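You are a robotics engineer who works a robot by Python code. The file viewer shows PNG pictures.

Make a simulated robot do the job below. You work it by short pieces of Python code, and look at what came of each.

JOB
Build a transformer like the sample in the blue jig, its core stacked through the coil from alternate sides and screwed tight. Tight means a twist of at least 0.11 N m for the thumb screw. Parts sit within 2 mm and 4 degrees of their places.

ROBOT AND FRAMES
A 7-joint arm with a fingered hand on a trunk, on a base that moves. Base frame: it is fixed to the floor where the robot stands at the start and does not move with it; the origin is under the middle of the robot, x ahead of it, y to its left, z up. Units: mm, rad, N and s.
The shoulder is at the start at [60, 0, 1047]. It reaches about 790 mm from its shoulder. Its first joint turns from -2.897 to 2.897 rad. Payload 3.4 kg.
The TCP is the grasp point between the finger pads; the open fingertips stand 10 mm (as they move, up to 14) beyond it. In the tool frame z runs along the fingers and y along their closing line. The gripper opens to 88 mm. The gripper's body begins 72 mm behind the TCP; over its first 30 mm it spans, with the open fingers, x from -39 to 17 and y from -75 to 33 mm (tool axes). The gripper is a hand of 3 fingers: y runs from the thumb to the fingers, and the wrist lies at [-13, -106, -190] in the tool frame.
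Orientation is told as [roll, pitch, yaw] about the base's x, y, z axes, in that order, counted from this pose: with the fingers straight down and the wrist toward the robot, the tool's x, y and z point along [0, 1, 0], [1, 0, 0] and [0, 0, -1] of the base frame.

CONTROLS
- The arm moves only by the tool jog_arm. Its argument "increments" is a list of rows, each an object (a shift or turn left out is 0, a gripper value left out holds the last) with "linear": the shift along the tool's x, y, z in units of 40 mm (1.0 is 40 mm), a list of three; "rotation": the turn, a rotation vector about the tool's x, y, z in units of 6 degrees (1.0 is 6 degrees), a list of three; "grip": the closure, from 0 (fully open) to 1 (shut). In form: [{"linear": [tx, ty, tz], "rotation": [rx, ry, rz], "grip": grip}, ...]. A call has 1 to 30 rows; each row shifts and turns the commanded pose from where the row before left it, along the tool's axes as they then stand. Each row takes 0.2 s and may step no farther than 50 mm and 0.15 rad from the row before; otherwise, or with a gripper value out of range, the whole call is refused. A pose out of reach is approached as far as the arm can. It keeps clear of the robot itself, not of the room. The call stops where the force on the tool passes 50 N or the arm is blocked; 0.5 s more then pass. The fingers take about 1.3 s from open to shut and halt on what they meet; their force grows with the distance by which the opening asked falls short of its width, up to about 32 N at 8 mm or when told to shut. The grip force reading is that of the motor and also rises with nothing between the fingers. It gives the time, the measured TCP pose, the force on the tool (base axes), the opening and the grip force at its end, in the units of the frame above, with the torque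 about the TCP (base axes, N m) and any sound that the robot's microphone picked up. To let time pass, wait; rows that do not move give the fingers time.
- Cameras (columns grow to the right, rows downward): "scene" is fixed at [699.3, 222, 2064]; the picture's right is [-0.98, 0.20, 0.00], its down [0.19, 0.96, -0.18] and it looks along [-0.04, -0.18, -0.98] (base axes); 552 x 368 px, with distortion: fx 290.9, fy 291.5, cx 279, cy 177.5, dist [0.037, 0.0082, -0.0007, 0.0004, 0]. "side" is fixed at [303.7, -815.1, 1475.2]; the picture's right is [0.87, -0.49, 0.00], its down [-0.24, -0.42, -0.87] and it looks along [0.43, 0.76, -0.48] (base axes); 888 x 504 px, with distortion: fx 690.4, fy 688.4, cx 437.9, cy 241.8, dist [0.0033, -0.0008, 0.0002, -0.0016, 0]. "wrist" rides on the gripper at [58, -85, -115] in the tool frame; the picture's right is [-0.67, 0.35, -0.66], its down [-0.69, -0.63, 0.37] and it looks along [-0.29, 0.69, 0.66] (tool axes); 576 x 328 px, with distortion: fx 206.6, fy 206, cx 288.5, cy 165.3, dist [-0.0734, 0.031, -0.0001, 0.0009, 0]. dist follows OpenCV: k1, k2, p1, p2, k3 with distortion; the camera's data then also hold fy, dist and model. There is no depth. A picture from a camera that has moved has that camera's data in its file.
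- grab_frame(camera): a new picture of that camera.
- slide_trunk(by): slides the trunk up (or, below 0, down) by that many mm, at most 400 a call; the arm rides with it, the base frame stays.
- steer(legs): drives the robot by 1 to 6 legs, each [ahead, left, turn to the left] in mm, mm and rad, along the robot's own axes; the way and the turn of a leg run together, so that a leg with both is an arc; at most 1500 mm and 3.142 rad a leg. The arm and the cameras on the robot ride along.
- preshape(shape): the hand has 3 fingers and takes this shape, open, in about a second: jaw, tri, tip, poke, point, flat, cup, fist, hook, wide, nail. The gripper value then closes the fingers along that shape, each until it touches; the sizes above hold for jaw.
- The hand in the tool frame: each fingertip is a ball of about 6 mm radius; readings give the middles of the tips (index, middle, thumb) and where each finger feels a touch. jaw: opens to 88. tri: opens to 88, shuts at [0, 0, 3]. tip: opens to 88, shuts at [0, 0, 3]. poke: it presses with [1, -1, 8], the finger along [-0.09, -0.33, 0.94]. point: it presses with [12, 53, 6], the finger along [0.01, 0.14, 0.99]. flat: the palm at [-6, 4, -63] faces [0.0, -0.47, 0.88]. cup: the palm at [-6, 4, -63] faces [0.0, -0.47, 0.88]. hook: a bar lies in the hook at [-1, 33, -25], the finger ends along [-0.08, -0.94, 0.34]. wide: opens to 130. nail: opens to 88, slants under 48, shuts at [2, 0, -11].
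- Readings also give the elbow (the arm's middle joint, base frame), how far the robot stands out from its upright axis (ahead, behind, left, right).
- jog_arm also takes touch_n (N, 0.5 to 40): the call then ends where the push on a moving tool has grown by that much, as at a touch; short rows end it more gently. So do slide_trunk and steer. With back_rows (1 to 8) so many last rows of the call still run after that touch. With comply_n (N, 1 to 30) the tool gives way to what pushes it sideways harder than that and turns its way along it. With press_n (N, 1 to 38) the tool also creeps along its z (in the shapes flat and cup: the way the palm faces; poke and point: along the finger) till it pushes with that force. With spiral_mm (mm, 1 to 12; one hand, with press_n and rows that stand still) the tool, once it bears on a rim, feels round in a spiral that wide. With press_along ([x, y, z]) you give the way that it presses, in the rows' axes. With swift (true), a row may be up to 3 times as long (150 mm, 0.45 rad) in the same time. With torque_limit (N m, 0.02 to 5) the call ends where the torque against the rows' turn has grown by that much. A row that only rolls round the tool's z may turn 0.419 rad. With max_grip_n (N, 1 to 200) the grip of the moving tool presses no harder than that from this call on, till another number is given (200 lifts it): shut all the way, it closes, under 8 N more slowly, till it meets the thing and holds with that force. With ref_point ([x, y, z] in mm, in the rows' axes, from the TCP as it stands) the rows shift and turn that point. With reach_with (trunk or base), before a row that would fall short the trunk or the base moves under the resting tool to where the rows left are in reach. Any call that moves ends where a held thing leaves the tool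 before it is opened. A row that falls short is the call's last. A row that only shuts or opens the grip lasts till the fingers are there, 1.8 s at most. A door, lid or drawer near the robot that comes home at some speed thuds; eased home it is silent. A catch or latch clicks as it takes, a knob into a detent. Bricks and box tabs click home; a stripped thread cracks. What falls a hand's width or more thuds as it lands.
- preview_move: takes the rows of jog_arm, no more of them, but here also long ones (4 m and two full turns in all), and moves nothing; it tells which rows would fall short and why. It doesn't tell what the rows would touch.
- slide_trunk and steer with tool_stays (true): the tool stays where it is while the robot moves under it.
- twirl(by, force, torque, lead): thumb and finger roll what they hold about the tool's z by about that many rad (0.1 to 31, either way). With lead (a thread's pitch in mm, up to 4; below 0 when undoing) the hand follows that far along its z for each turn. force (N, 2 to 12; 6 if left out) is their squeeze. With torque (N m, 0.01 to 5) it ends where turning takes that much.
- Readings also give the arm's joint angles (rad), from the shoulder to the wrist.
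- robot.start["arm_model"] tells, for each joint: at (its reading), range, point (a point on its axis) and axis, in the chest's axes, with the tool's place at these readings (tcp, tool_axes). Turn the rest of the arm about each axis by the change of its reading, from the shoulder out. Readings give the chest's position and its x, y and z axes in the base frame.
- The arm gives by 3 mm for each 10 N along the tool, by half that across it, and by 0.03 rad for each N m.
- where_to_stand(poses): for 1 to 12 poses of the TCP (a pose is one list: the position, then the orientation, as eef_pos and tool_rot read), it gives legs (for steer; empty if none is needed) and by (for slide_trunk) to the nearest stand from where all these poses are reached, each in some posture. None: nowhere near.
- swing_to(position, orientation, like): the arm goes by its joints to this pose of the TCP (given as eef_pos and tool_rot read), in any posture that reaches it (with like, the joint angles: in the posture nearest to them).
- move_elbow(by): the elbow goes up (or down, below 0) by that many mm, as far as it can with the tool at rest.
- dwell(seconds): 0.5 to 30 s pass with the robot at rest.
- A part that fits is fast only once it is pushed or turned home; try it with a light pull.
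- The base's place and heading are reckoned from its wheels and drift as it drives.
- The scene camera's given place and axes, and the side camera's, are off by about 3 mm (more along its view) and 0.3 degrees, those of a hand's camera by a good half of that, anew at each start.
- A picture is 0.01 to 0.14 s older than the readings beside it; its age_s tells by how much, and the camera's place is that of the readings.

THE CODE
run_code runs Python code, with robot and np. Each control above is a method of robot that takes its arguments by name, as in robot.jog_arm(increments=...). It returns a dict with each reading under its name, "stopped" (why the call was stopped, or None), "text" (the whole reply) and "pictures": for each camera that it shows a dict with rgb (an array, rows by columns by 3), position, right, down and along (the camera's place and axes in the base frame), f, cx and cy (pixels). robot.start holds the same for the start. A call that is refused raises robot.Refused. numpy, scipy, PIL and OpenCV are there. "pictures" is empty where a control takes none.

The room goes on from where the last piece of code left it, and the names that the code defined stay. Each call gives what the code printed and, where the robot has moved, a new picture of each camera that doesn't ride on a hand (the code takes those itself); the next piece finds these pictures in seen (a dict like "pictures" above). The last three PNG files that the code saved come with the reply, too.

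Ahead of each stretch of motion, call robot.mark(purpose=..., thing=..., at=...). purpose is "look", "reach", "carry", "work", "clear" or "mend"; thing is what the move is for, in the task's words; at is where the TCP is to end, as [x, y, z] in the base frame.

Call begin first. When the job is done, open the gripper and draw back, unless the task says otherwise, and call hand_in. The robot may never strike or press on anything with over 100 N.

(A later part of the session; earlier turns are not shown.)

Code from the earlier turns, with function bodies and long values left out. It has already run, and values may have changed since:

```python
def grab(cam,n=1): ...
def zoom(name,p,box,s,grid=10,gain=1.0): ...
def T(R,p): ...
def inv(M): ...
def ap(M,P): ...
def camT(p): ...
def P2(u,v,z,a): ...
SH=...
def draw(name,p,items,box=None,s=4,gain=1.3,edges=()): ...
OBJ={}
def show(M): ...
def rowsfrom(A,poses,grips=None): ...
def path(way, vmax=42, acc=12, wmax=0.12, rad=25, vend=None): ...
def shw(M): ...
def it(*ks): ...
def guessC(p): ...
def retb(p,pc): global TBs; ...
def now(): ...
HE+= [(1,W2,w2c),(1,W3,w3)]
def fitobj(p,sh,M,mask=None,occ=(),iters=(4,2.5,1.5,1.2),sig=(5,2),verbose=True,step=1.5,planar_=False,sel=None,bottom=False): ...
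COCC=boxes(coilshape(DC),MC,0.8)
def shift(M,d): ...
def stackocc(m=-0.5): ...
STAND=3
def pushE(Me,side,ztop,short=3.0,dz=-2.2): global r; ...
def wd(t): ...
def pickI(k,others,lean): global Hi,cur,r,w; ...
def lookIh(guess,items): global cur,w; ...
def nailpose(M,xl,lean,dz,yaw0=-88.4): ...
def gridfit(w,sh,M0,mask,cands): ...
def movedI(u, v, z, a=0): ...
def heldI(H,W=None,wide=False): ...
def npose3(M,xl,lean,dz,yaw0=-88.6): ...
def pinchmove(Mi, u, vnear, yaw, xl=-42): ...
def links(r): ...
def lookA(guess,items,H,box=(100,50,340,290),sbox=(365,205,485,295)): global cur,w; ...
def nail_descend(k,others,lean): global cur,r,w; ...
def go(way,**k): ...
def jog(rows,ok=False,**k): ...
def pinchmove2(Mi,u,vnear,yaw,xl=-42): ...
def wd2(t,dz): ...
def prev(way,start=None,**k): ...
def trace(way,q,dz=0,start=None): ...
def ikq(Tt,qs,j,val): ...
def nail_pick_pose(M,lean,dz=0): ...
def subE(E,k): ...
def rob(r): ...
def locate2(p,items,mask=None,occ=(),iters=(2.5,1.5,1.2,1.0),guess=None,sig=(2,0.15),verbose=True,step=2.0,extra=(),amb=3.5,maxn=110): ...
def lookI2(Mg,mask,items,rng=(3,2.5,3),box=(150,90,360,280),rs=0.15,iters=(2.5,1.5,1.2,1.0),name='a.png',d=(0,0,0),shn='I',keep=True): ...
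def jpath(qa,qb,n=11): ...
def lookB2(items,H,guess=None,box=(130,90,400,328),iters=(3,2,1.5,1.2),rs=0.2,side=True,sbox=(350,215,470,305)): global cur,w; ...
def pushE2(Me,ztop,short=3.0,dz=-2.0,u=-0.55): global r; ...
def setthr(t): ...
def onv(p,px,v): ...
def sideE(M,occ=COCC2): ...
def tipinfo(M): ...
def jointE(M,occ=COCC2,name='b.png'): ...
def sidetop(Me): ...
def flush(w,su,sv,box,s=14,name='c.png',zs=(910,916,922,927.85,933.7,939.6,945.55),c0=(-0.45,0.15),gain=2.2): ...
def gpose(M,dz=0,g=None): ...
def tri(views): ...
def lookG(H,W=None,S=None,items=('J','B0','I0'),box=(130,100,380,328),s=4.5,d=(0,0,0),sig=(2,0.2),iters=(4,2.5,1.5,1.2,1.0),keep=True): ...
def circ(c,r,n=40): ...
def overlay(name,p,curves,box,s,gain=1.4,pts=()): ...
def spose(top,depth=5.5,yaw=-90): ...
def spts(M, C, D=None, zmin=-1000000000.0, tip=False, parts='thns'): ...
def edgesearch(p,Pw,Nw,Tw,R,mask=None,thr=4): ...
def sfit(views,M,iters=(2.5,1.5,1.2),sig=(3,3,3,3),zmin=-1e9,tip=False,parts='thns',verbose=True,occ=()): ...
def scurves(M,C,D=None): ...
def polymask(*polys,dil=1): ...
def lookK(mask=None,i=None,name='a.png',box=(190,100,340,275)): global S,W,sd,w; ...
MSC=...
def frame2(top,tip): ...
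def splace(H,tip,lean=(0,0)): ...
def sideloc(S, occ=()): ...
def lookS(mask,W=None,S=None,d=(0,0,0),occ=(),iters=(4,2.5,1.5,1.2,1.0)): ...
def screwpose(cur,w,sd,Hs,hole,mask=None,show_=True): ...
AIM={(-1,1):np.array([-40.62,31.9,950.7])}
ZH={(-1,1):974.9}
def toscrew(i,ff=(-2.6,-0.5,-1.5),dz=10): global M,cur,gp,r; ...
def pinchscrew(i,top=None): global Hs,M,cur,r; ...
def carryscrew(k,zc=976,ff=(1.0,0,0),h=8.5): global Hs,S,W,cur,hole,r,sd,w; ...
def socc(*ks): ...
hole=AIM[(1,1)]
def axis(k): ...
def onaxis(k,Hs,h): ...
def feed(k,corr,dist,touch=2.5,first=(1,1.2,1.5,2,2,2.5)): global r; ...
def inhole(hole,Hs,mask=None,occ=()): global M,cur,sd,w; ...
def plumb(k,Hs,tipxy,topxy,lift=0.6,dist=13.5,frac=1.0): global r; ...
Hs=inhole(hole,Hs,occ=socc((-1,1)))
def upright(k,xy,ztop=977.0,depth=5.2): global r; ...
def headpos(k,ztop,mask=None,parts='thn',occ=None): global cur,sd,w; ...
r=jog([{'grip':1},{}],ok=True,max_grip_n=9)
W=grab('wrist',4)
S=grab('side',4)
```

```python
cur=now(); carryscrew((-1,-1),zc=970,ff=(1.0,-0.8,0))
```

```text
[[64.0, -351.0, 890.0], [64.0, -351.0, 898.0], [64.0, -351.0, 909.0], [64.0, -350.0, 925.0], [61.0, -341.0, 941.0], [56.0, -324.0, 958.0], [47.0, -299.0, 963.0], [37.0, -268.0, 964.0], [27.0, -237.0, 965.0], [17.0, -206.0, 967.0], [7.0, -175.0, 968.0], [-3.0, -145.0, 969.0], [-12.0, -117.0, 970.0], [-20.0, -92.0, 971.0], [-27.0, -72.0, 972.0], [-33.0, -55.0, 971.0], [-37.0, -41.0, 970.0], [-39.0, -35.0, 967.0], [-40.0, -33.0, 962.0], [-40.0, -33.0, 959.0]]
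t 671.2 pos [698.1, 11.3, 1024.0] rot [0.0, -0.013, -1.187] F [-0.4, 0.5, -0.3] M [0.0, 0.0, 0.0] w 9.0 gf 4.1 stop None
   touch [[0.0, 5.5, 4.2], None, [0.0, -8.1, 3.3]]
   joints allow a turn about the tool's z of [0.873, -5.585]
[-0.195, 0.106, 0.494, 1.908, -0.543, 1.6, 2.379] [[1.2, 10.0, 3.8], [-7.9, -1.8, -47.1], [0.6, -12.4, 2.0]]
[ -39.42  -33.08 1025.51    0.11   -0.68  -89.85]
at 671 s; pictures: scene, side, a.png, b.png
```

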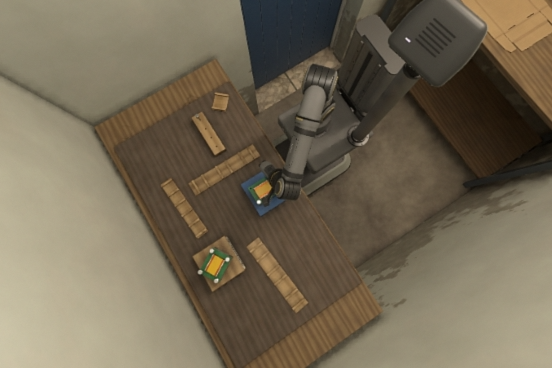

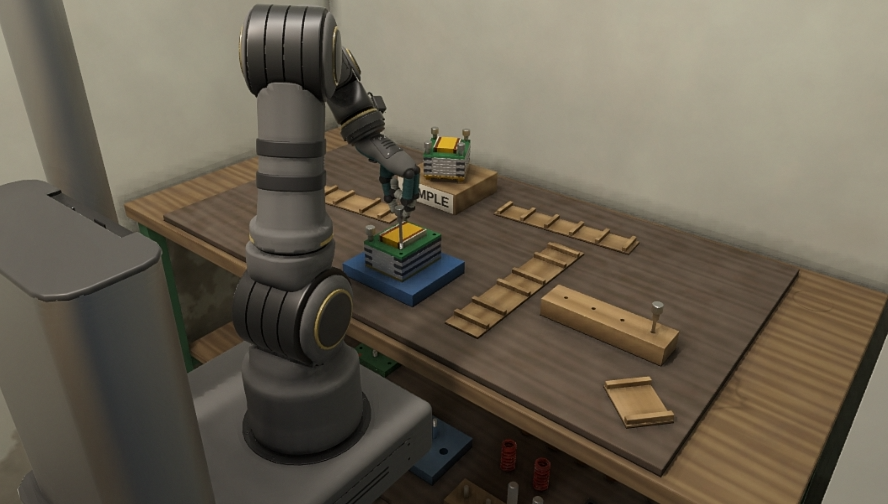

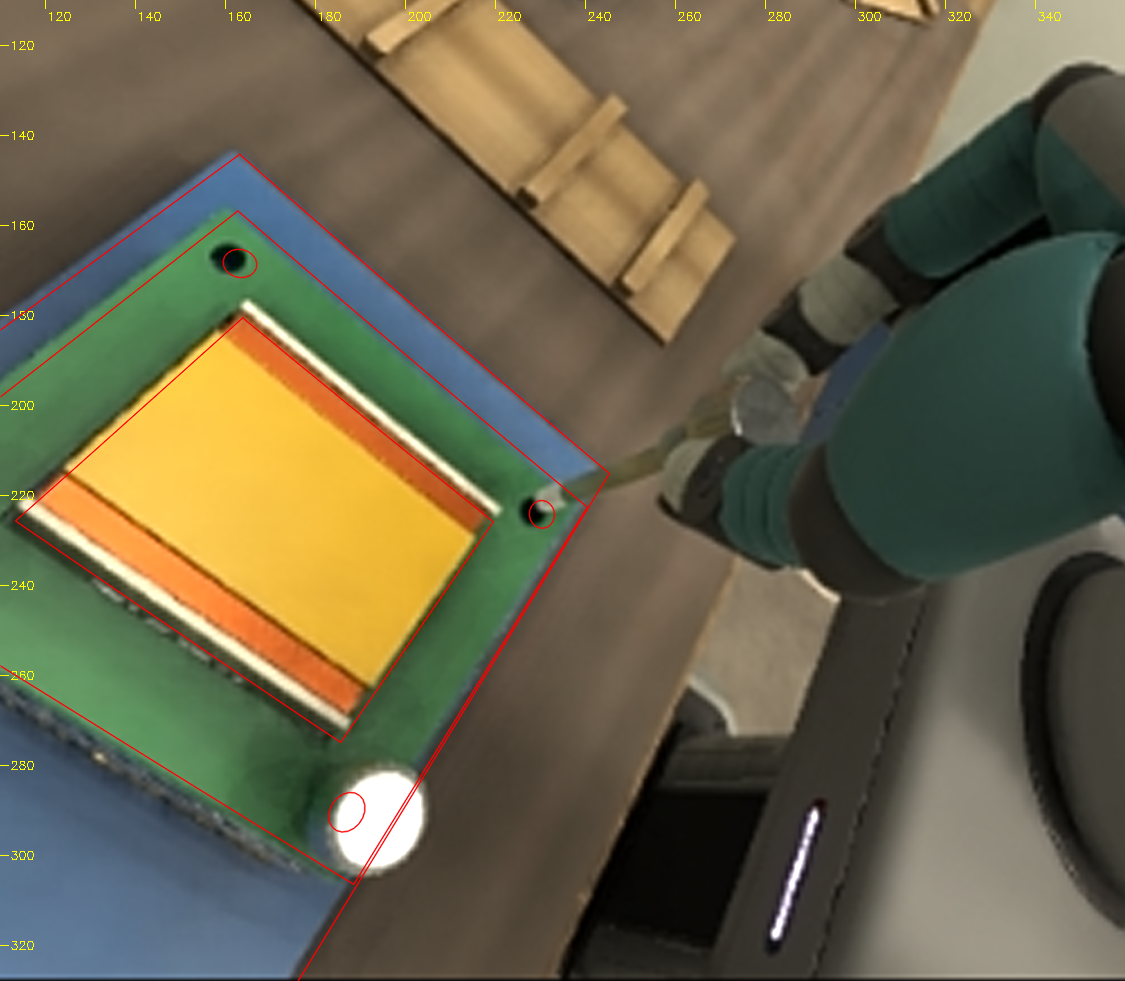

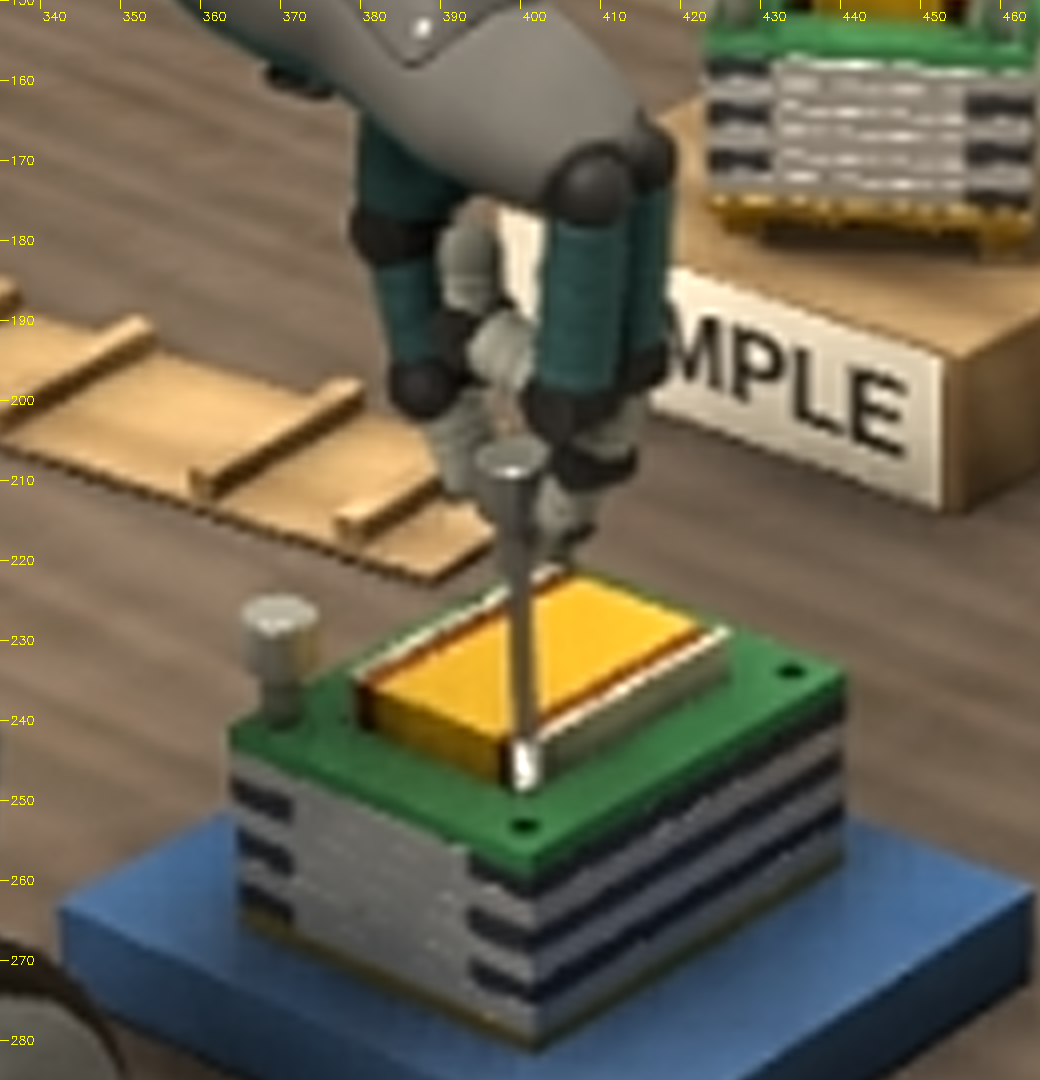

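```python
OC=socc((-1,1),(1,1))
def lookS2(mask,W=None,S=None,d=(0,0,0),occ=()):
    # hand from the jig, then the frame anew, then both
    W=grab('wrist',10) if W is None else W; S=grab('side',10) if S is None else S
    g=shift(guessC(W),d)
    w,Es=locate2(W,it('J','G'),mask,occ=COCC+stackocc()+list(occ),guess=g,sig=(2,0.2),iters=(4,2.5,1.5))
    w,Es=locate2(W,it('J'),mask,occ=COCC+stackocc(0.8)+list(occ),guess=camT(w),sig=(1,0.1),iters=(1.2,1.0))
    Mg2,E=fitobj(w,SH['G'],OBJ['G'][1],mask,occ=COCC+list(occ),planar_=True,iters=(1.5,1.2,1)); print('G',show(Mg2))
    return W,S,w,Mg2,Es+[E]
W,S,w,Mg2,Es=lookS2(MSC,W,S,d=(-2,-0.5,0),occ=OC)
draw('c.png',w,it('J')+[(SH['G'],Mg2)],(50,135,260,328),5.5,edges=Es)
OBJ['G']=('G',Mg2); cur=retb(W,w); HE.append((STAND,W,w)); print(shw(cur)); sd=sideloc(S,OC+[(cur,(-12,12,-12,12,0,75))])
print([ap(Mg2,[40*a,32*b,0]) for a,b in ((-1,-1),(1,-1))])
Hs=screwpose(cur,w,sd,Hs,hole); print(show(Hs))
```

```text
locate2 [(155, 0.05), (130, 0.18)] bias [-0. -0.] dpos [-0.11 -0.42  0.36] drot [ 0.1  -0.03  0.07]
locate2 [(190, 0.05)] bias [-0.  0.] dpos [ 0.05  0.01 -0.11] drot [-0.    0.01  0.02]
fit n 199 mad 0.3 bias [ 0.08 -0.02] sd [   0.04    0.04 1000.    570.    570.      0.07]
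G [ -0.8   -0.18 950.7    0.     0.    -0.11]
[ -41.31  -33.87 1025.58    0.14   -0.58  -89.77]
side shift 0.09 0.04 178
[array([-40.86, -32.11, 950.7 ]), array([ 39.14, -32.26, 950.7 ])]
 sfit {'e': (5, -0.09), 'n': (3, -0.09), 's': (57, 0.07), 't': (8, -0.02)} sfit {'e': (5, 0.42), 'n': (8, -0.42), 's': (53, 0.1), 't': (17, 0.04)} sd [0.17 0.18 0.15 0.21 0.18]
top [ -41.04  -32.47 1029.86] tip [-39.37 -32.   958.38] hole [-40.7  -32.05 950.7 ] off [1.33 0.05 7.68] top in tool [ 0.29 -1.36 -4.29]
[   0.29   -1.36   -4.29 -179.04    1.2     0.02]
at 671 s; pictures: c.png, a.png, b.png
```

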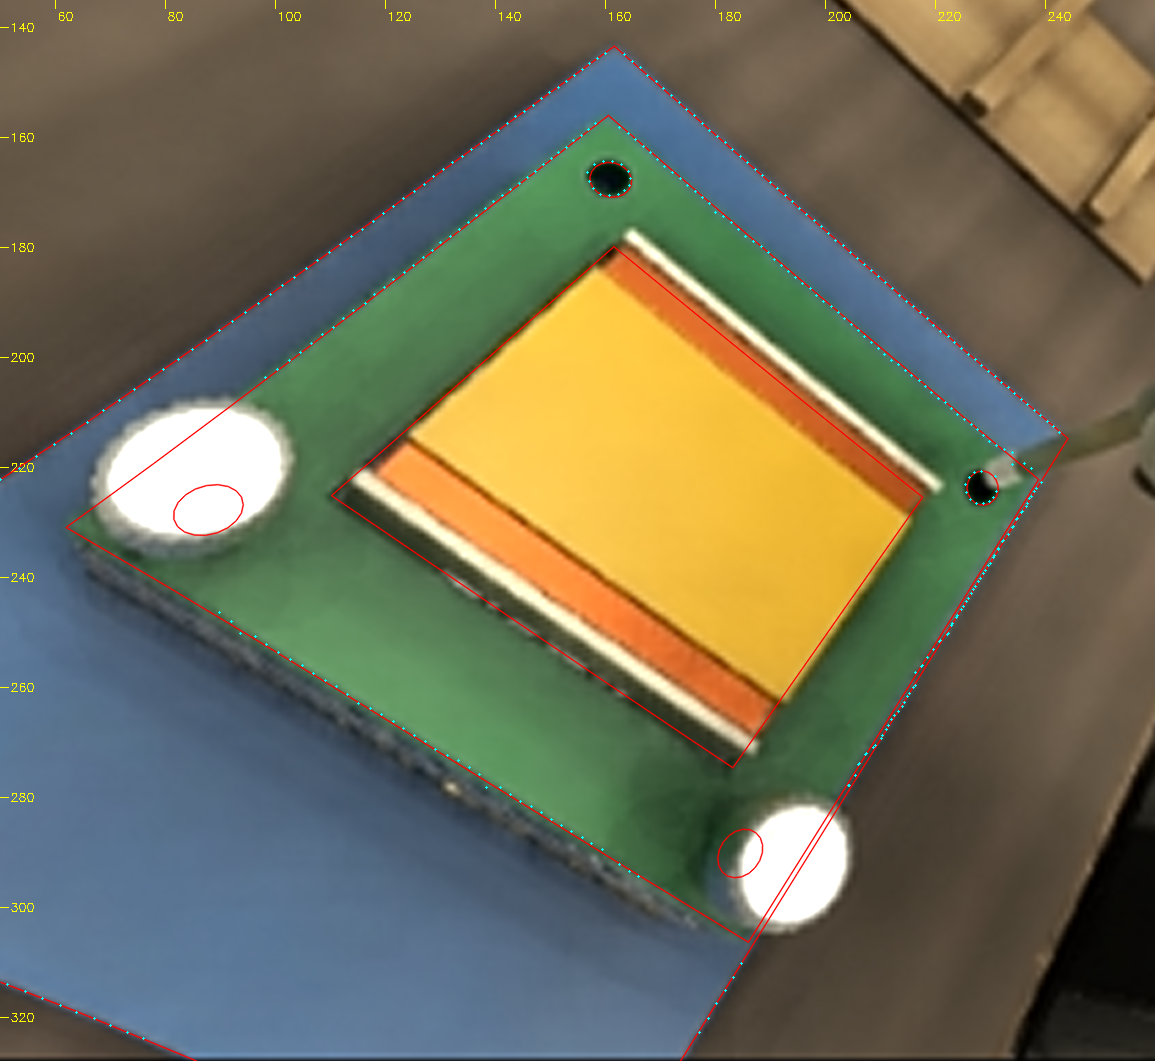

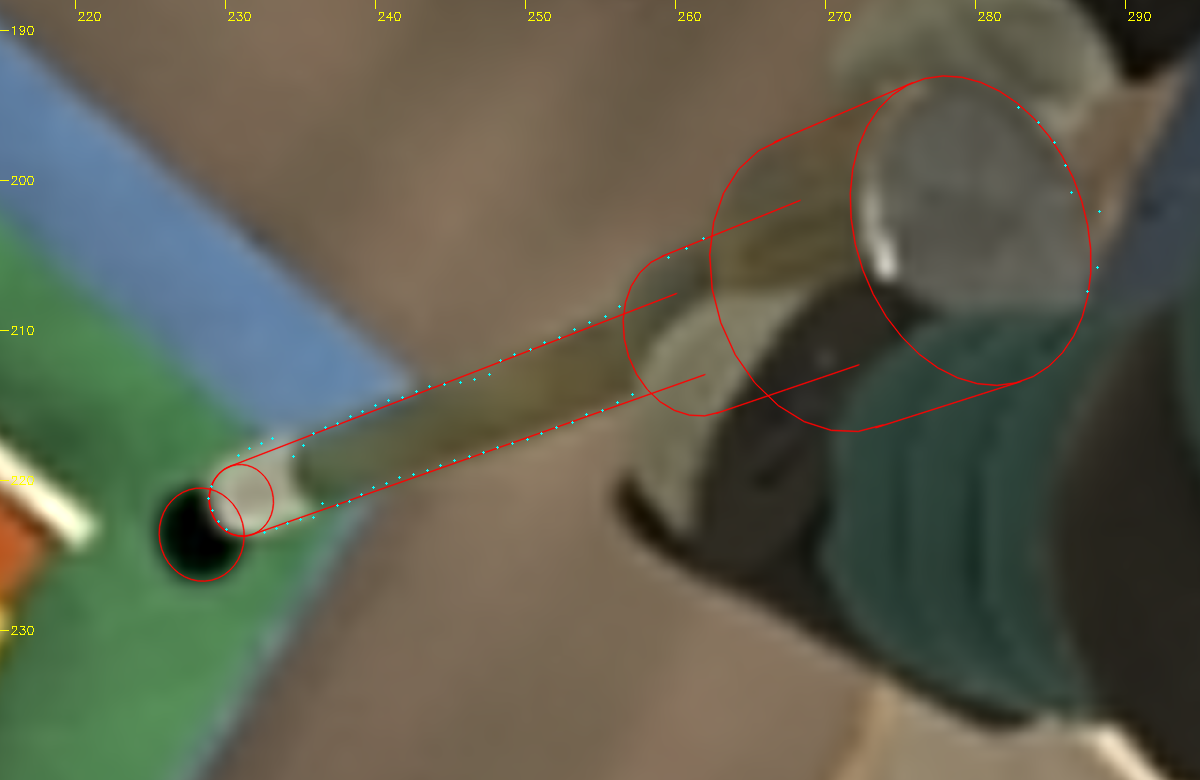

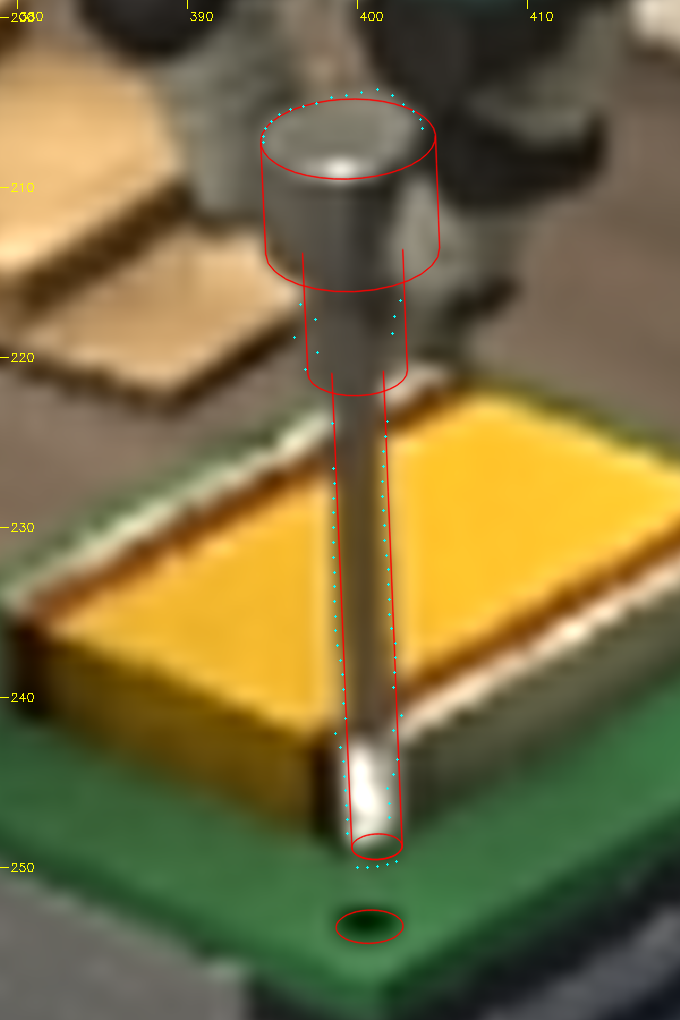

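```python
OBJ['G']=('G',P2(-0.68,-0.2,950.7,-0.12))
AIM[(-1,-1)]=np.array([-40.7,-32.05,950.7]); hole=AIM[(-1,-1)]
def axis(k): return np.array([0,0,1.])
t1=onaxis((-1,-1),Hs,1.8); print(shw(t1))
r=jog(rowsfrom(cur,path([cur,t1],acc=1.5))+[{},{}],ok=True)
cur,w,sd,Es=lookS(MSC,occ=OC); Hs=screwpose(cur,w,sd,Hs,hole)
```

```text
[ -41.08  -33.48 1019.74   -1.2    -0.95  -89.98]
t 672.6 pos [699.4, 11.0, 1020.6] rot [-0.025, -0.019, -1.197] F [-1.3, -0.2, -0.7] M [-0.01, 0.01, 0.0] w 9.0 gf 4.6 stop None
   mean force [0.03, -0.15, -0.07]
   touch [[0.3, 6.1, 3.5], None, [0.4, -8.1, 2.5]]
   joints allow a turn about the tool's z of [0.873, -5.585]
locate2 [(149, 0.05), (125, 0.19)] bias [-0.01 -0.01] dpos [-0.08  0.08 -0.58] drot [ 0.06 -0.1   0.03]
tcp [ -40.45  -33.7  1020.78   -1.41   -0.94  -90.28]
side shift 0.16 -0.02 249
 sfit {'e': (5, -0.16), 'n': (3, -0.35), 's': (57, 0.05), 't': (9, -0.1)} sfit {'e': (5, -0.52), 'n': (10, -0.15), 's': (55, 0.05), 't': (16, -0.1)} sd [0.16 0.19 0.17 0.21 0.18]
top [ -39.68  -32.   1025.49] tip [-40.05 -32.   953.99] hole [-40.7  -32.05 950.7 ] off [0.65 0.05 3.29] top in tool [ 0.64 -1.63 -4.76]
at 673 s; pictures: scene, side, a.png, b.png
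```

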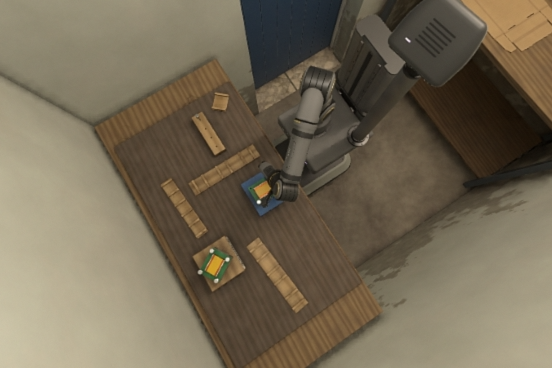

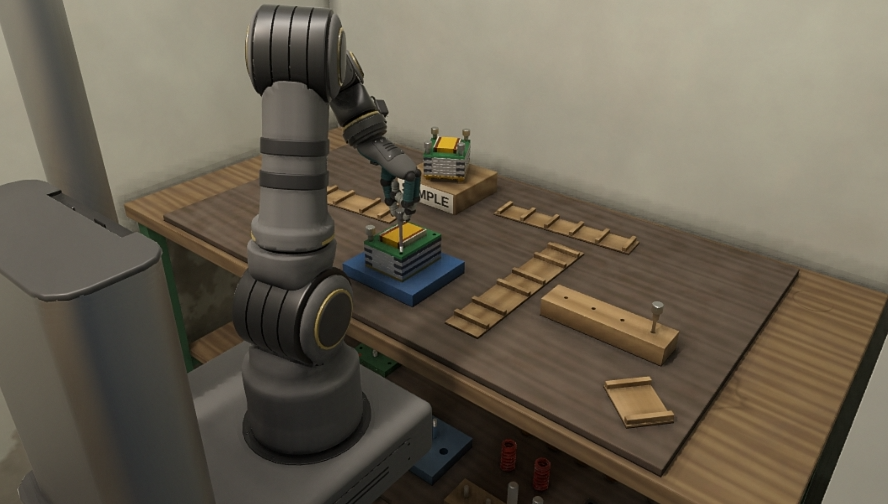

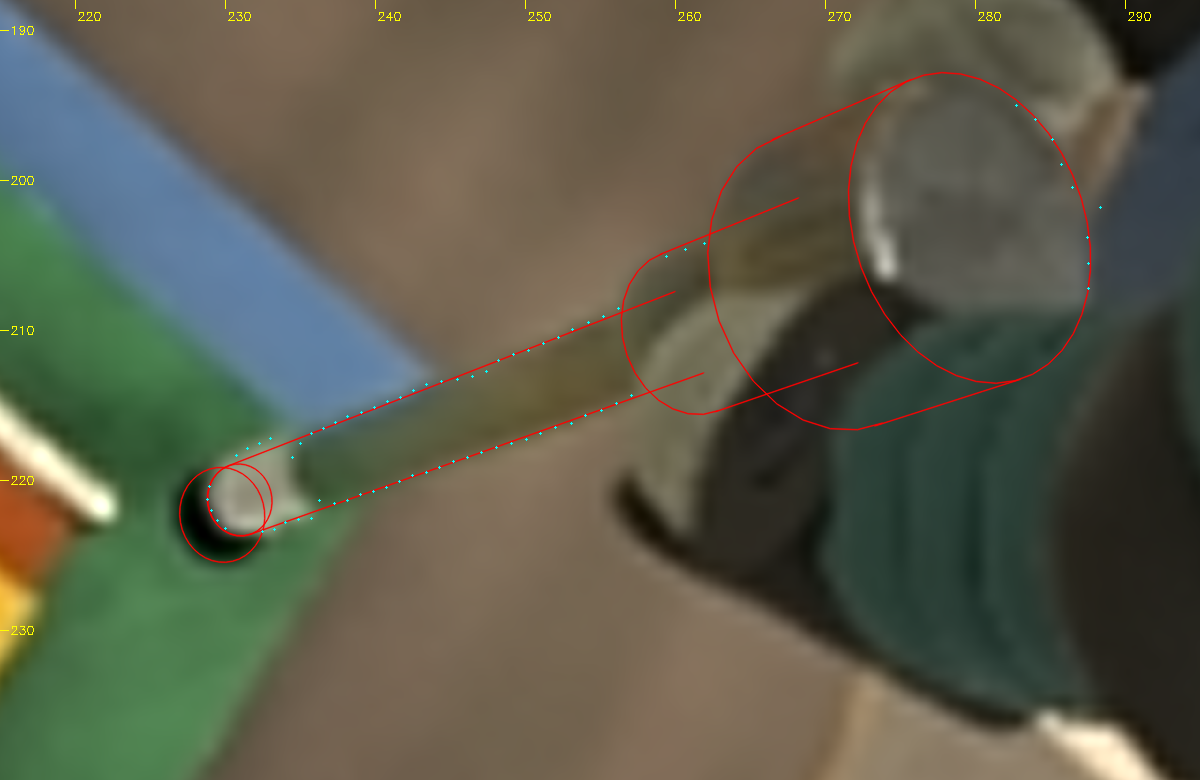

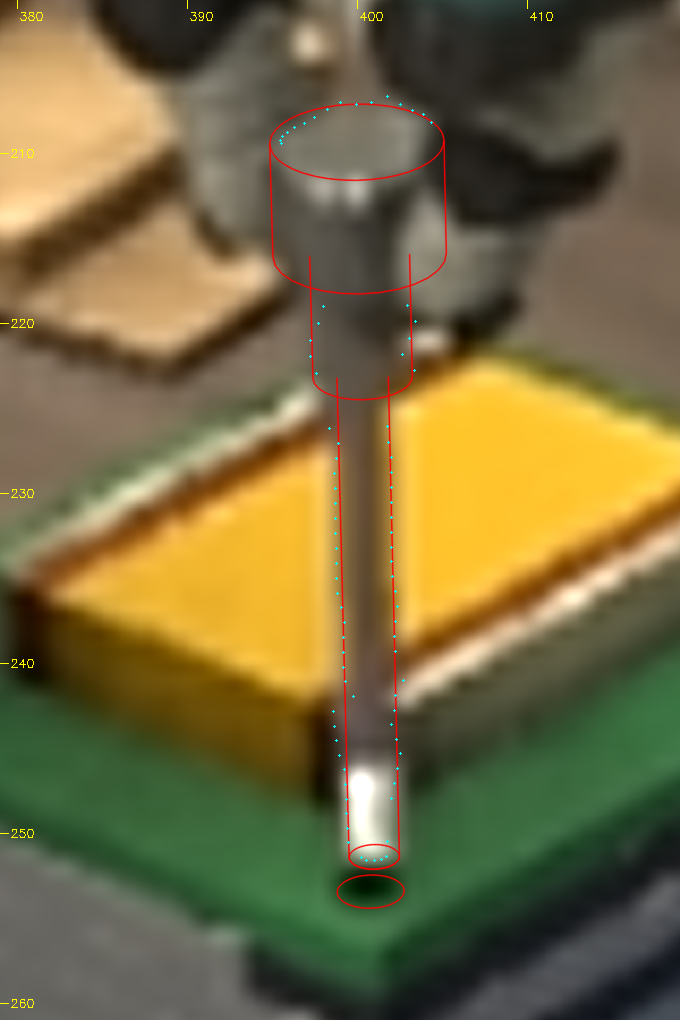

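```python
feed((-1,-1),[-0.7,0.0,-0.5],49.5,touch=2.3)
Hs=inhole(hole,Hs,occ=OC)
```

```text
t 675.1 pos [698.8, 11.2, 1005.6] rot [-0.025, -0.019, -1.197] F [-0.2, 0.3, -1.4] M [-0.06, 0.03, 0.03] w 8.1 gf 4.2 stop stopped in row 10: the force on the tool changed by as much as was asked; the commanded pose now lies on the row's line, as far along as the tool got
   touch [[0.1, 5.1, 4.3], None, [-0.4, -8.0, 2.6]]
   joints allow a turn about the tool's z of [0.873, -5.585]
   stopped in row 10 the force on the tool changed by as much as was asked; the commanded pose now lies on the row's line, as far along as the tool got
locate2 [(141, 0.06), (124, 0.2)] bias [-0.01 -0.01] dpos [ 0.06 -1.02 -0.52] drot [ 0.09 -0.09 -0.01]
tcp [ -41.13  -33.77 1006.6    -1.37   -0.94  -90.25]
side shift 0.17 -0.0 248
 sfit {'n': (4, -0.01), 's': (40, -0.0), 't': (9, 0.05)} sfit {'n': (10, -0.07), 's': (37, 0.1), 't': (15, -0.07)} sd [0.24 0.25 0.18 0.88 0.69]
[ -41.52  -32.98 1010.4     2.76   -2.04   -0.31] at frame [1.31 1.93 0.11] tip [-38.96 -29.55 939.03] in tool [  -0.49   -0.73   -3.8  -176.3     3.41    0.1 ]
at 675 s; pictures: scene, side, a.png, b.png
```

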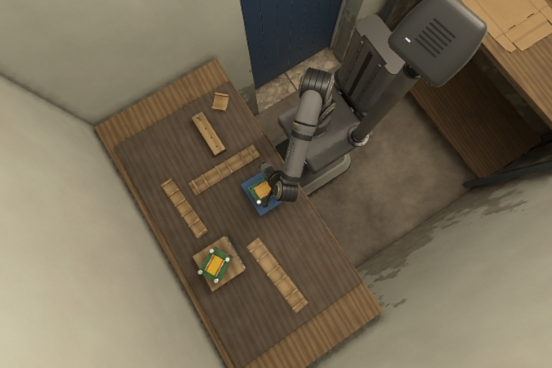

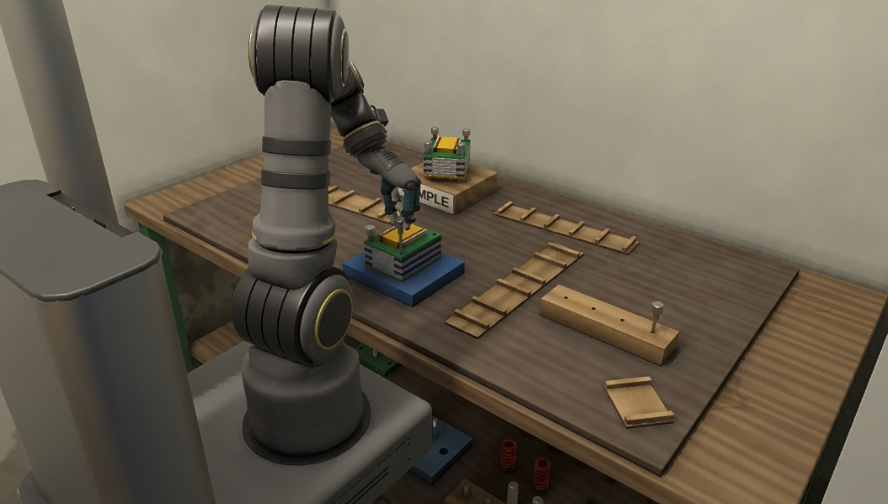

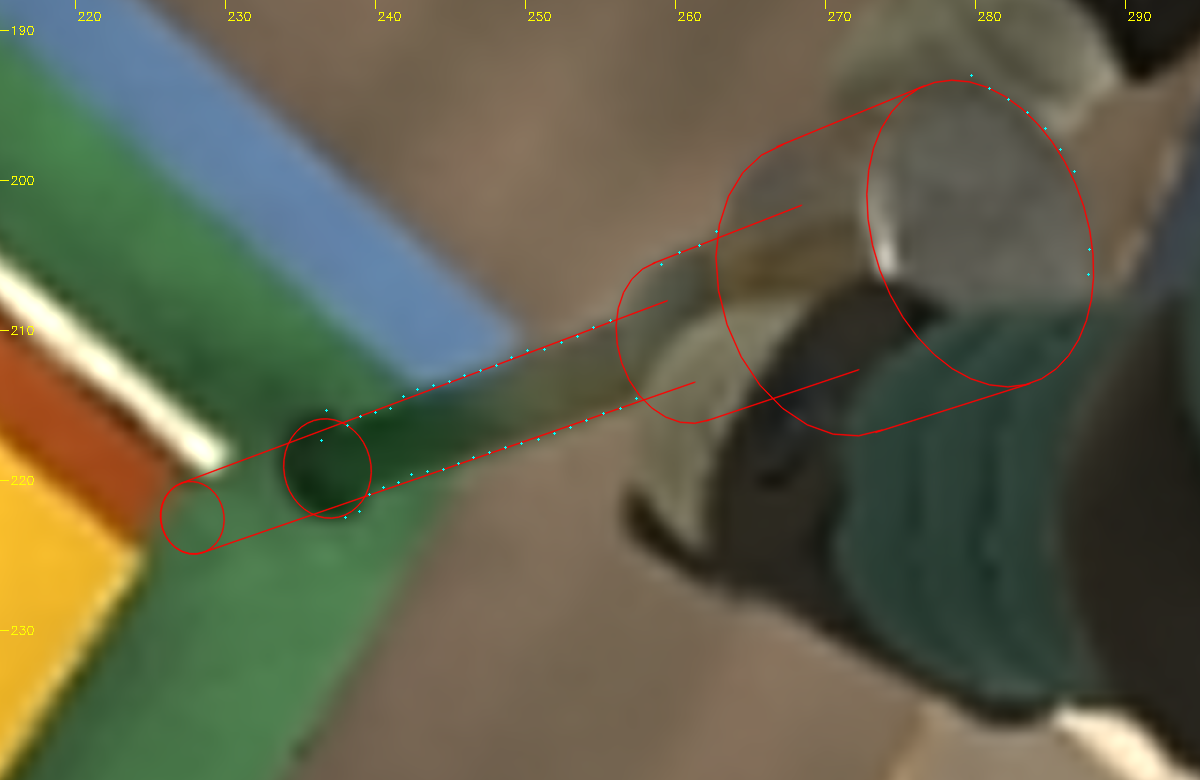

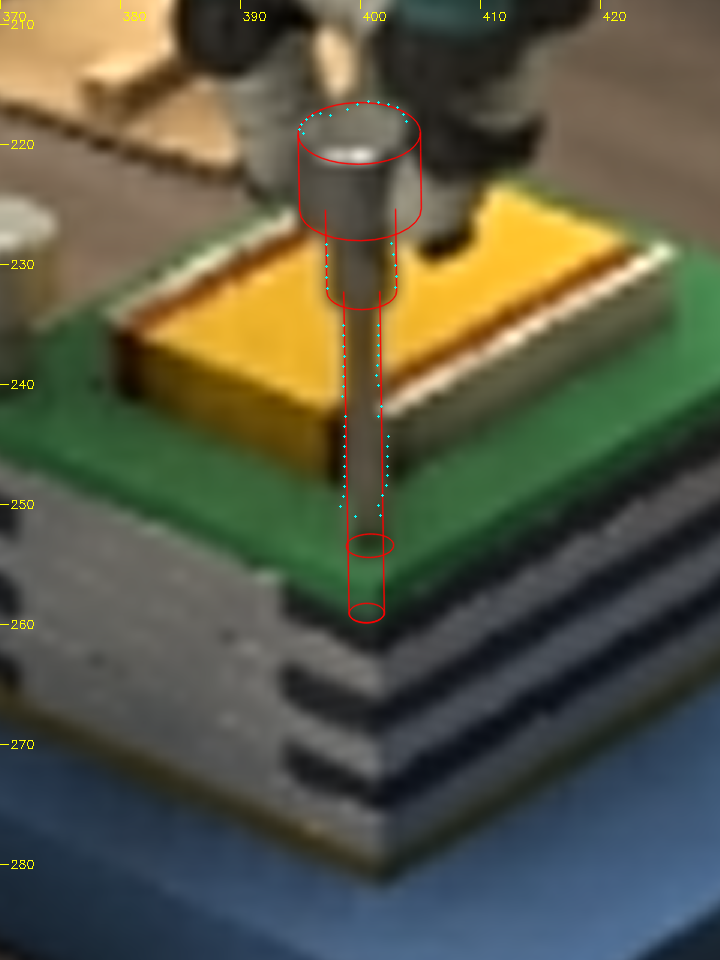

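```python
Hs=T(np.eye(3),[0,0,0])@frame2([0.4,-1.3,-4.3],np.array([0.4,-1.3,-4.3])+71.5*np.array([0.021,-0.016,1]))
feed((-1,-1),[0,0,0],35.5,touch=2.6,first=(1,1.2,1.5,2,2.5))
Hs=inhole(hole,Hs,occ=OC)
```

```text
t 677.0 pos [697.2, 12.3, 1000.1] rot [-0.025, -0.019, -1.197] F [0.3, 0.0, 1.2] M [-0.06, 0.02, 0.01] w 6.7 gf 4.6 stop stopped in row 7: the force on the tool changed by as much as was asked; the commanded pose now lies on the row's line, as far along as the tool got
   touch [[0.2, 7.2, 3.7], None, [0.1, -7.6, 3.2]]
   joints allow a turn about the tool's z of [0.873, -5.585]
   stopped in row 7 the force on the tool changed by as much as was asked; the commanded pose now lies on the row's line, as far along as the tool got
locate2 [(141, 0.06), (128, 0.2)] bias [-0.01 -0.02] dpos [-0.71 -0.35  0.47] drot [ 0.12 -0.03 -0.08]
tcp [ -41.64  -33.64 1002.22   -1.35   -0.94  -90.21]
side shift 0.2 -0.05 237
 sfit {'n': (4, 0.11), 's': (36, 0.01), 't': (6, 0.12)} sfit {'n': (10, -0.17), 's': (34, 0.06), 't': (12, -0.2)} sd [0.25 0.27 0.2  0.93 0.72]
[ -41.74  -32.49 1006.68    2.31   -2.28   -0.28] at frame [1.19 1.8  0.09] tip [-38.89 -29.62 935.29] in tool [  -0.22   -1.08   -4.47 -176.75    3.62    0.11]
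at 677 s; pictures: scene, side, a.png, b.png
```

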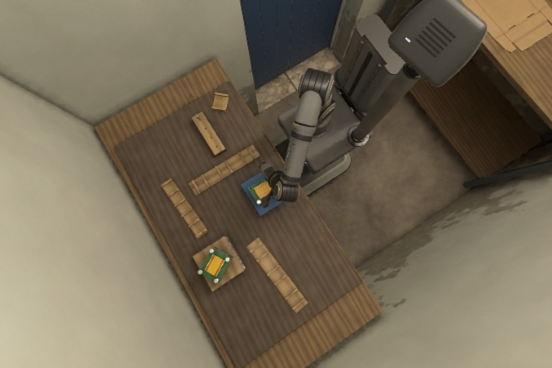

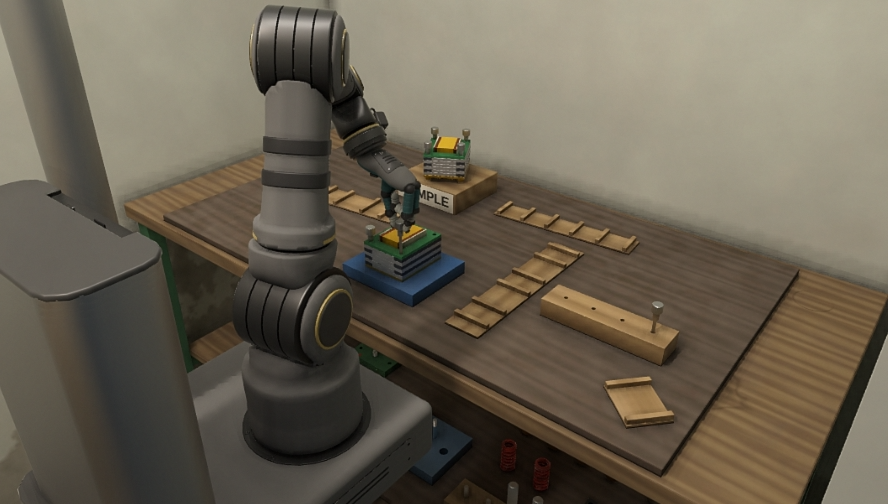

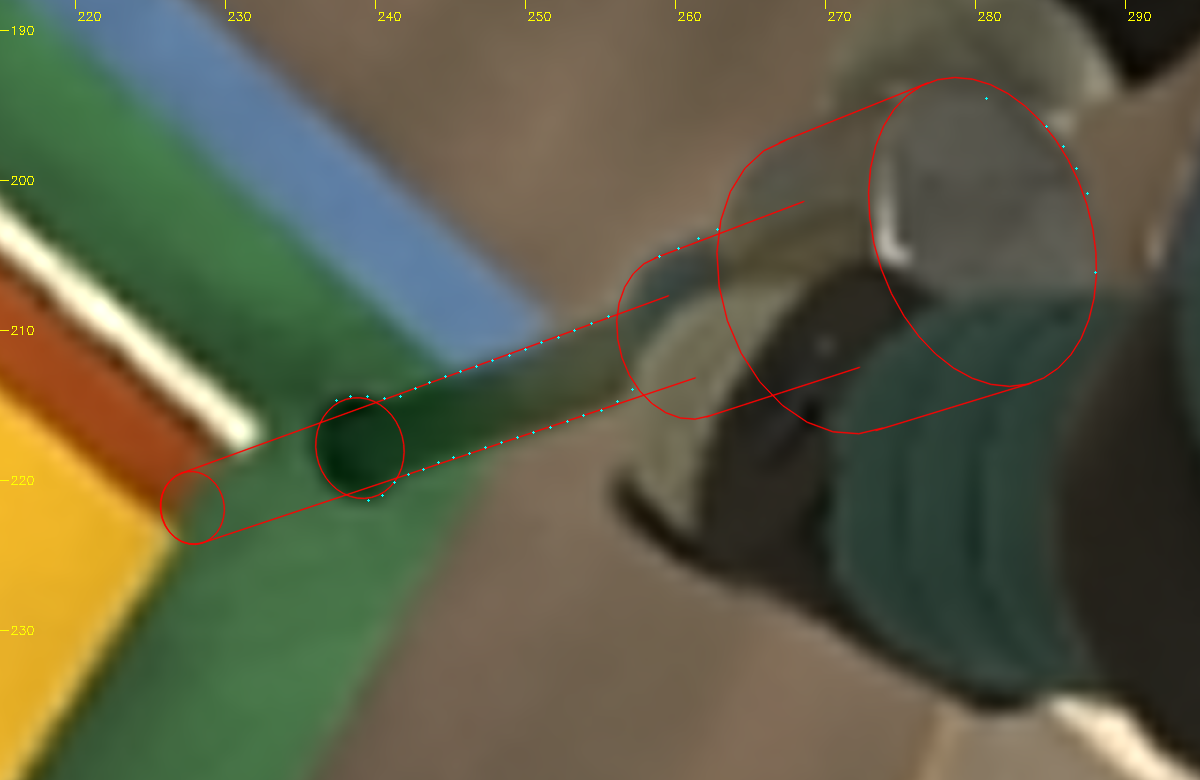

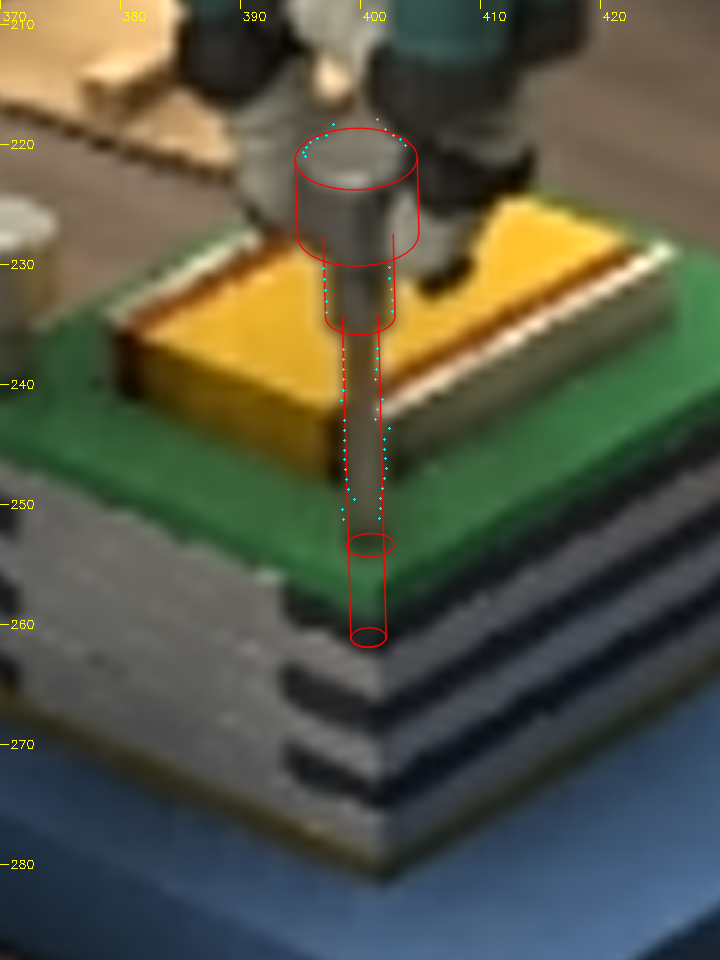

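```python
Hs=inv(cur)@frame2([-41.7,-32.6,1006.5],[-40.3,-31.4,935.05])
plumb((-1,-1),Hs,(-41.0,-31.9),(-40.55,-32.0),lift=0.6,dist=31.5)
Hs=inhole(hole,Hs,occ=OC)
```

```text
[ -41.64  -33.64 1002.22   -1.35   -0.94  -90.21] [ -40.6   -33.11 1002.86   -2.83   -1.82  -90.16]
t 683.3 pos [698.9, 11.3, 971.1] rot [-0.042, -0.03, -1.199] F [0.1, 1.5, -0.1] M [-0.01, -0.03, 0.01] w 6.4 gf 4.9 stop stopped in row 29: the force on the tool changed by as much as was asked; the commanded pose now lies on the row's line, as far along as the tool got
   touch [[-0.5, 4.8, 3.8], None, [0.0, -9.2, 2.9]]
   joints allow a turn about the tool's z of [0.873, -5.76]
   stopped in row 29 the force on the tool changed by as much as was asked; the commanded pose now lies on the row's line, as far along as the tool got
locate2 [(50, 0.08), (84, 0.1)] bias [-0.02 -0.  ] dpos [-0.26  0.89  1.51] drot [ 0.04 -0.08  0.12]
tcp [-39.95 -33.65 973.67  -2.33  -1.72 -90.3 ]
side shift 0.21 -0.21 195
 sfit {'n': (5, 0.12), 't': (9, 0.03)} sfit {'n': (10, 0.11), 't': (15, -0.1)} sd [0.38 0.4  0.25 2.01 1.49]
[-40.02 -32.14 977.05   2.24   0.2   -0.09] at frame [0.59 0.94 0.02] tip [-40.27 -29.35 905.61] in tool [  -0.22   -1.41   -3.42 -176.05    2.14   -0.21]
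at 683 s; pictures: scene, side, a.png, b.png
```

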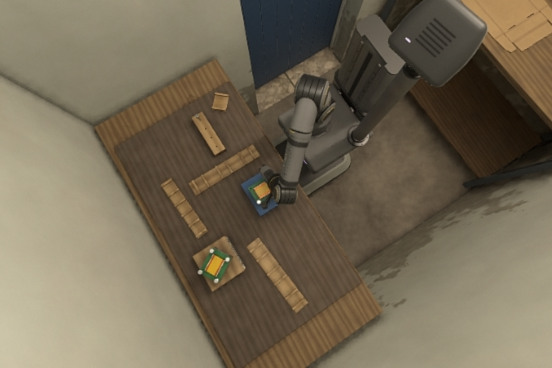

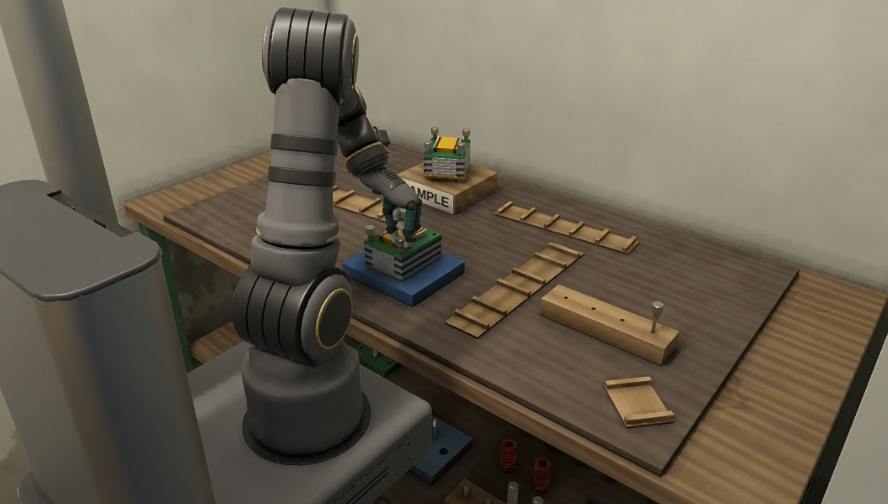

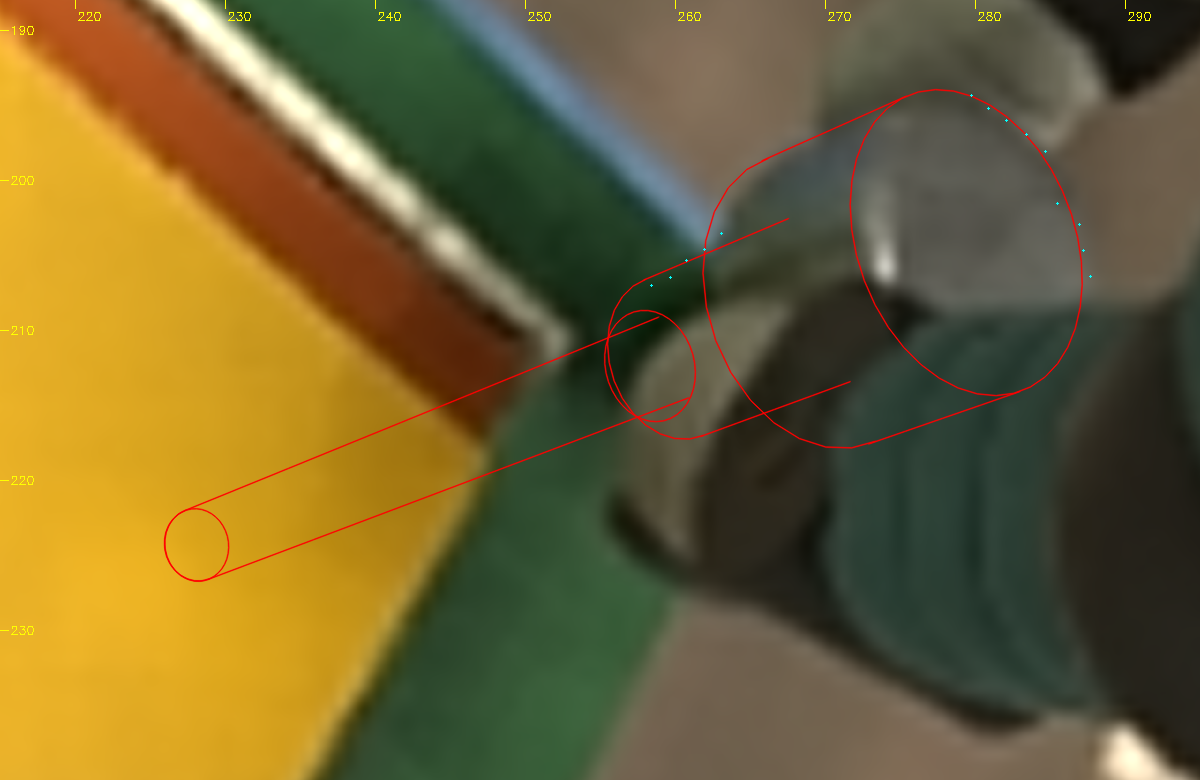

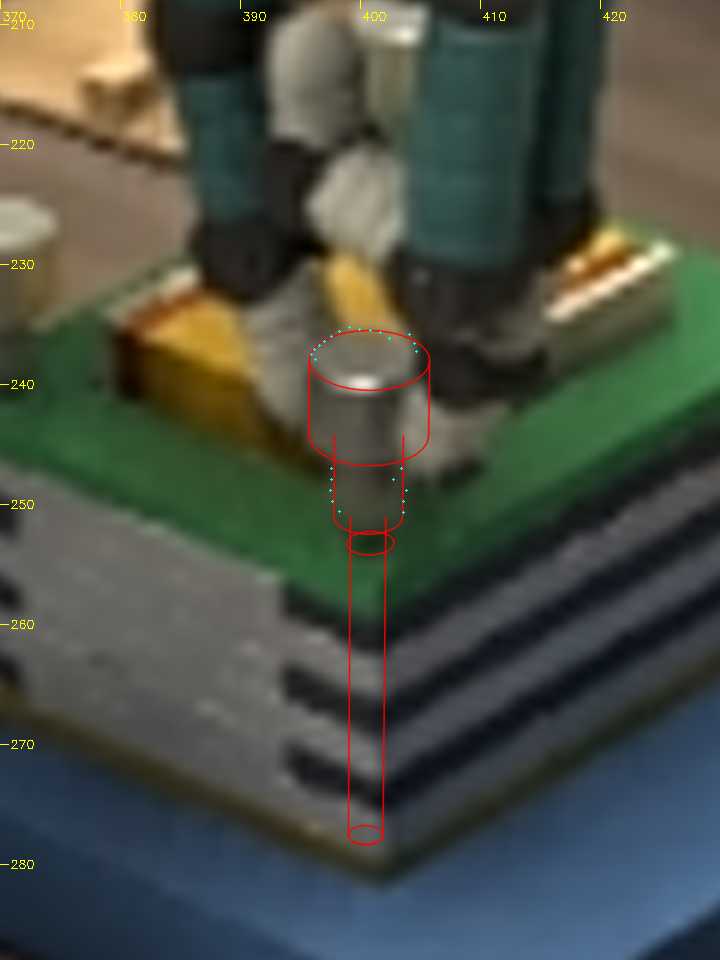

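```python
upright((-1,-1),(-40.2,-31.7),977.2); ZH[(-1,-1)]=977.2
M=headpos((-1,-1),977.2)
```

```text
t 685.8 pos [699.3, 12.3, 973.2] rot [-0.008, -0.004, -1.189] F [-0.4, -0.3, -0.4] M [0.01, 0.0, -0.03] w 18.3 gf 0.0 stop None
   joints allow a turn about the tool's z of [0.873, -5.76]
[[0.1, 16.4, 4.2], [-6.7, -3.2, -40.2], [0.6, -17.7, 2.7]]
locate2 [(65, 0.06), (80, 0.1)] bias [-0.01 -0.  ] dpos [ 0.05 -0.18 -0.32] drot [-0.05 -0.15 -0.02]
tcp [-40.35 -32.34 974.7   -0.44  -0.15 -89.78]
side shift 0.24 -0.26 161
 sfit {'h': (4, 0.06), 'n': (3, -0.08), 't': (7, -0.02)} sfit {'h': (14, 0.1), 'n': (9, 0.08), 't': (17, 0.05)} sd [0.17 0.21 0.22 0.48 0.48]
head [-40.35 -31.67 977.09   0.07   0.11   0.  ] in tool [-0.01 -0.66 -2.39]
at 686 s; pictures: scene, side, a.png, b.png
```

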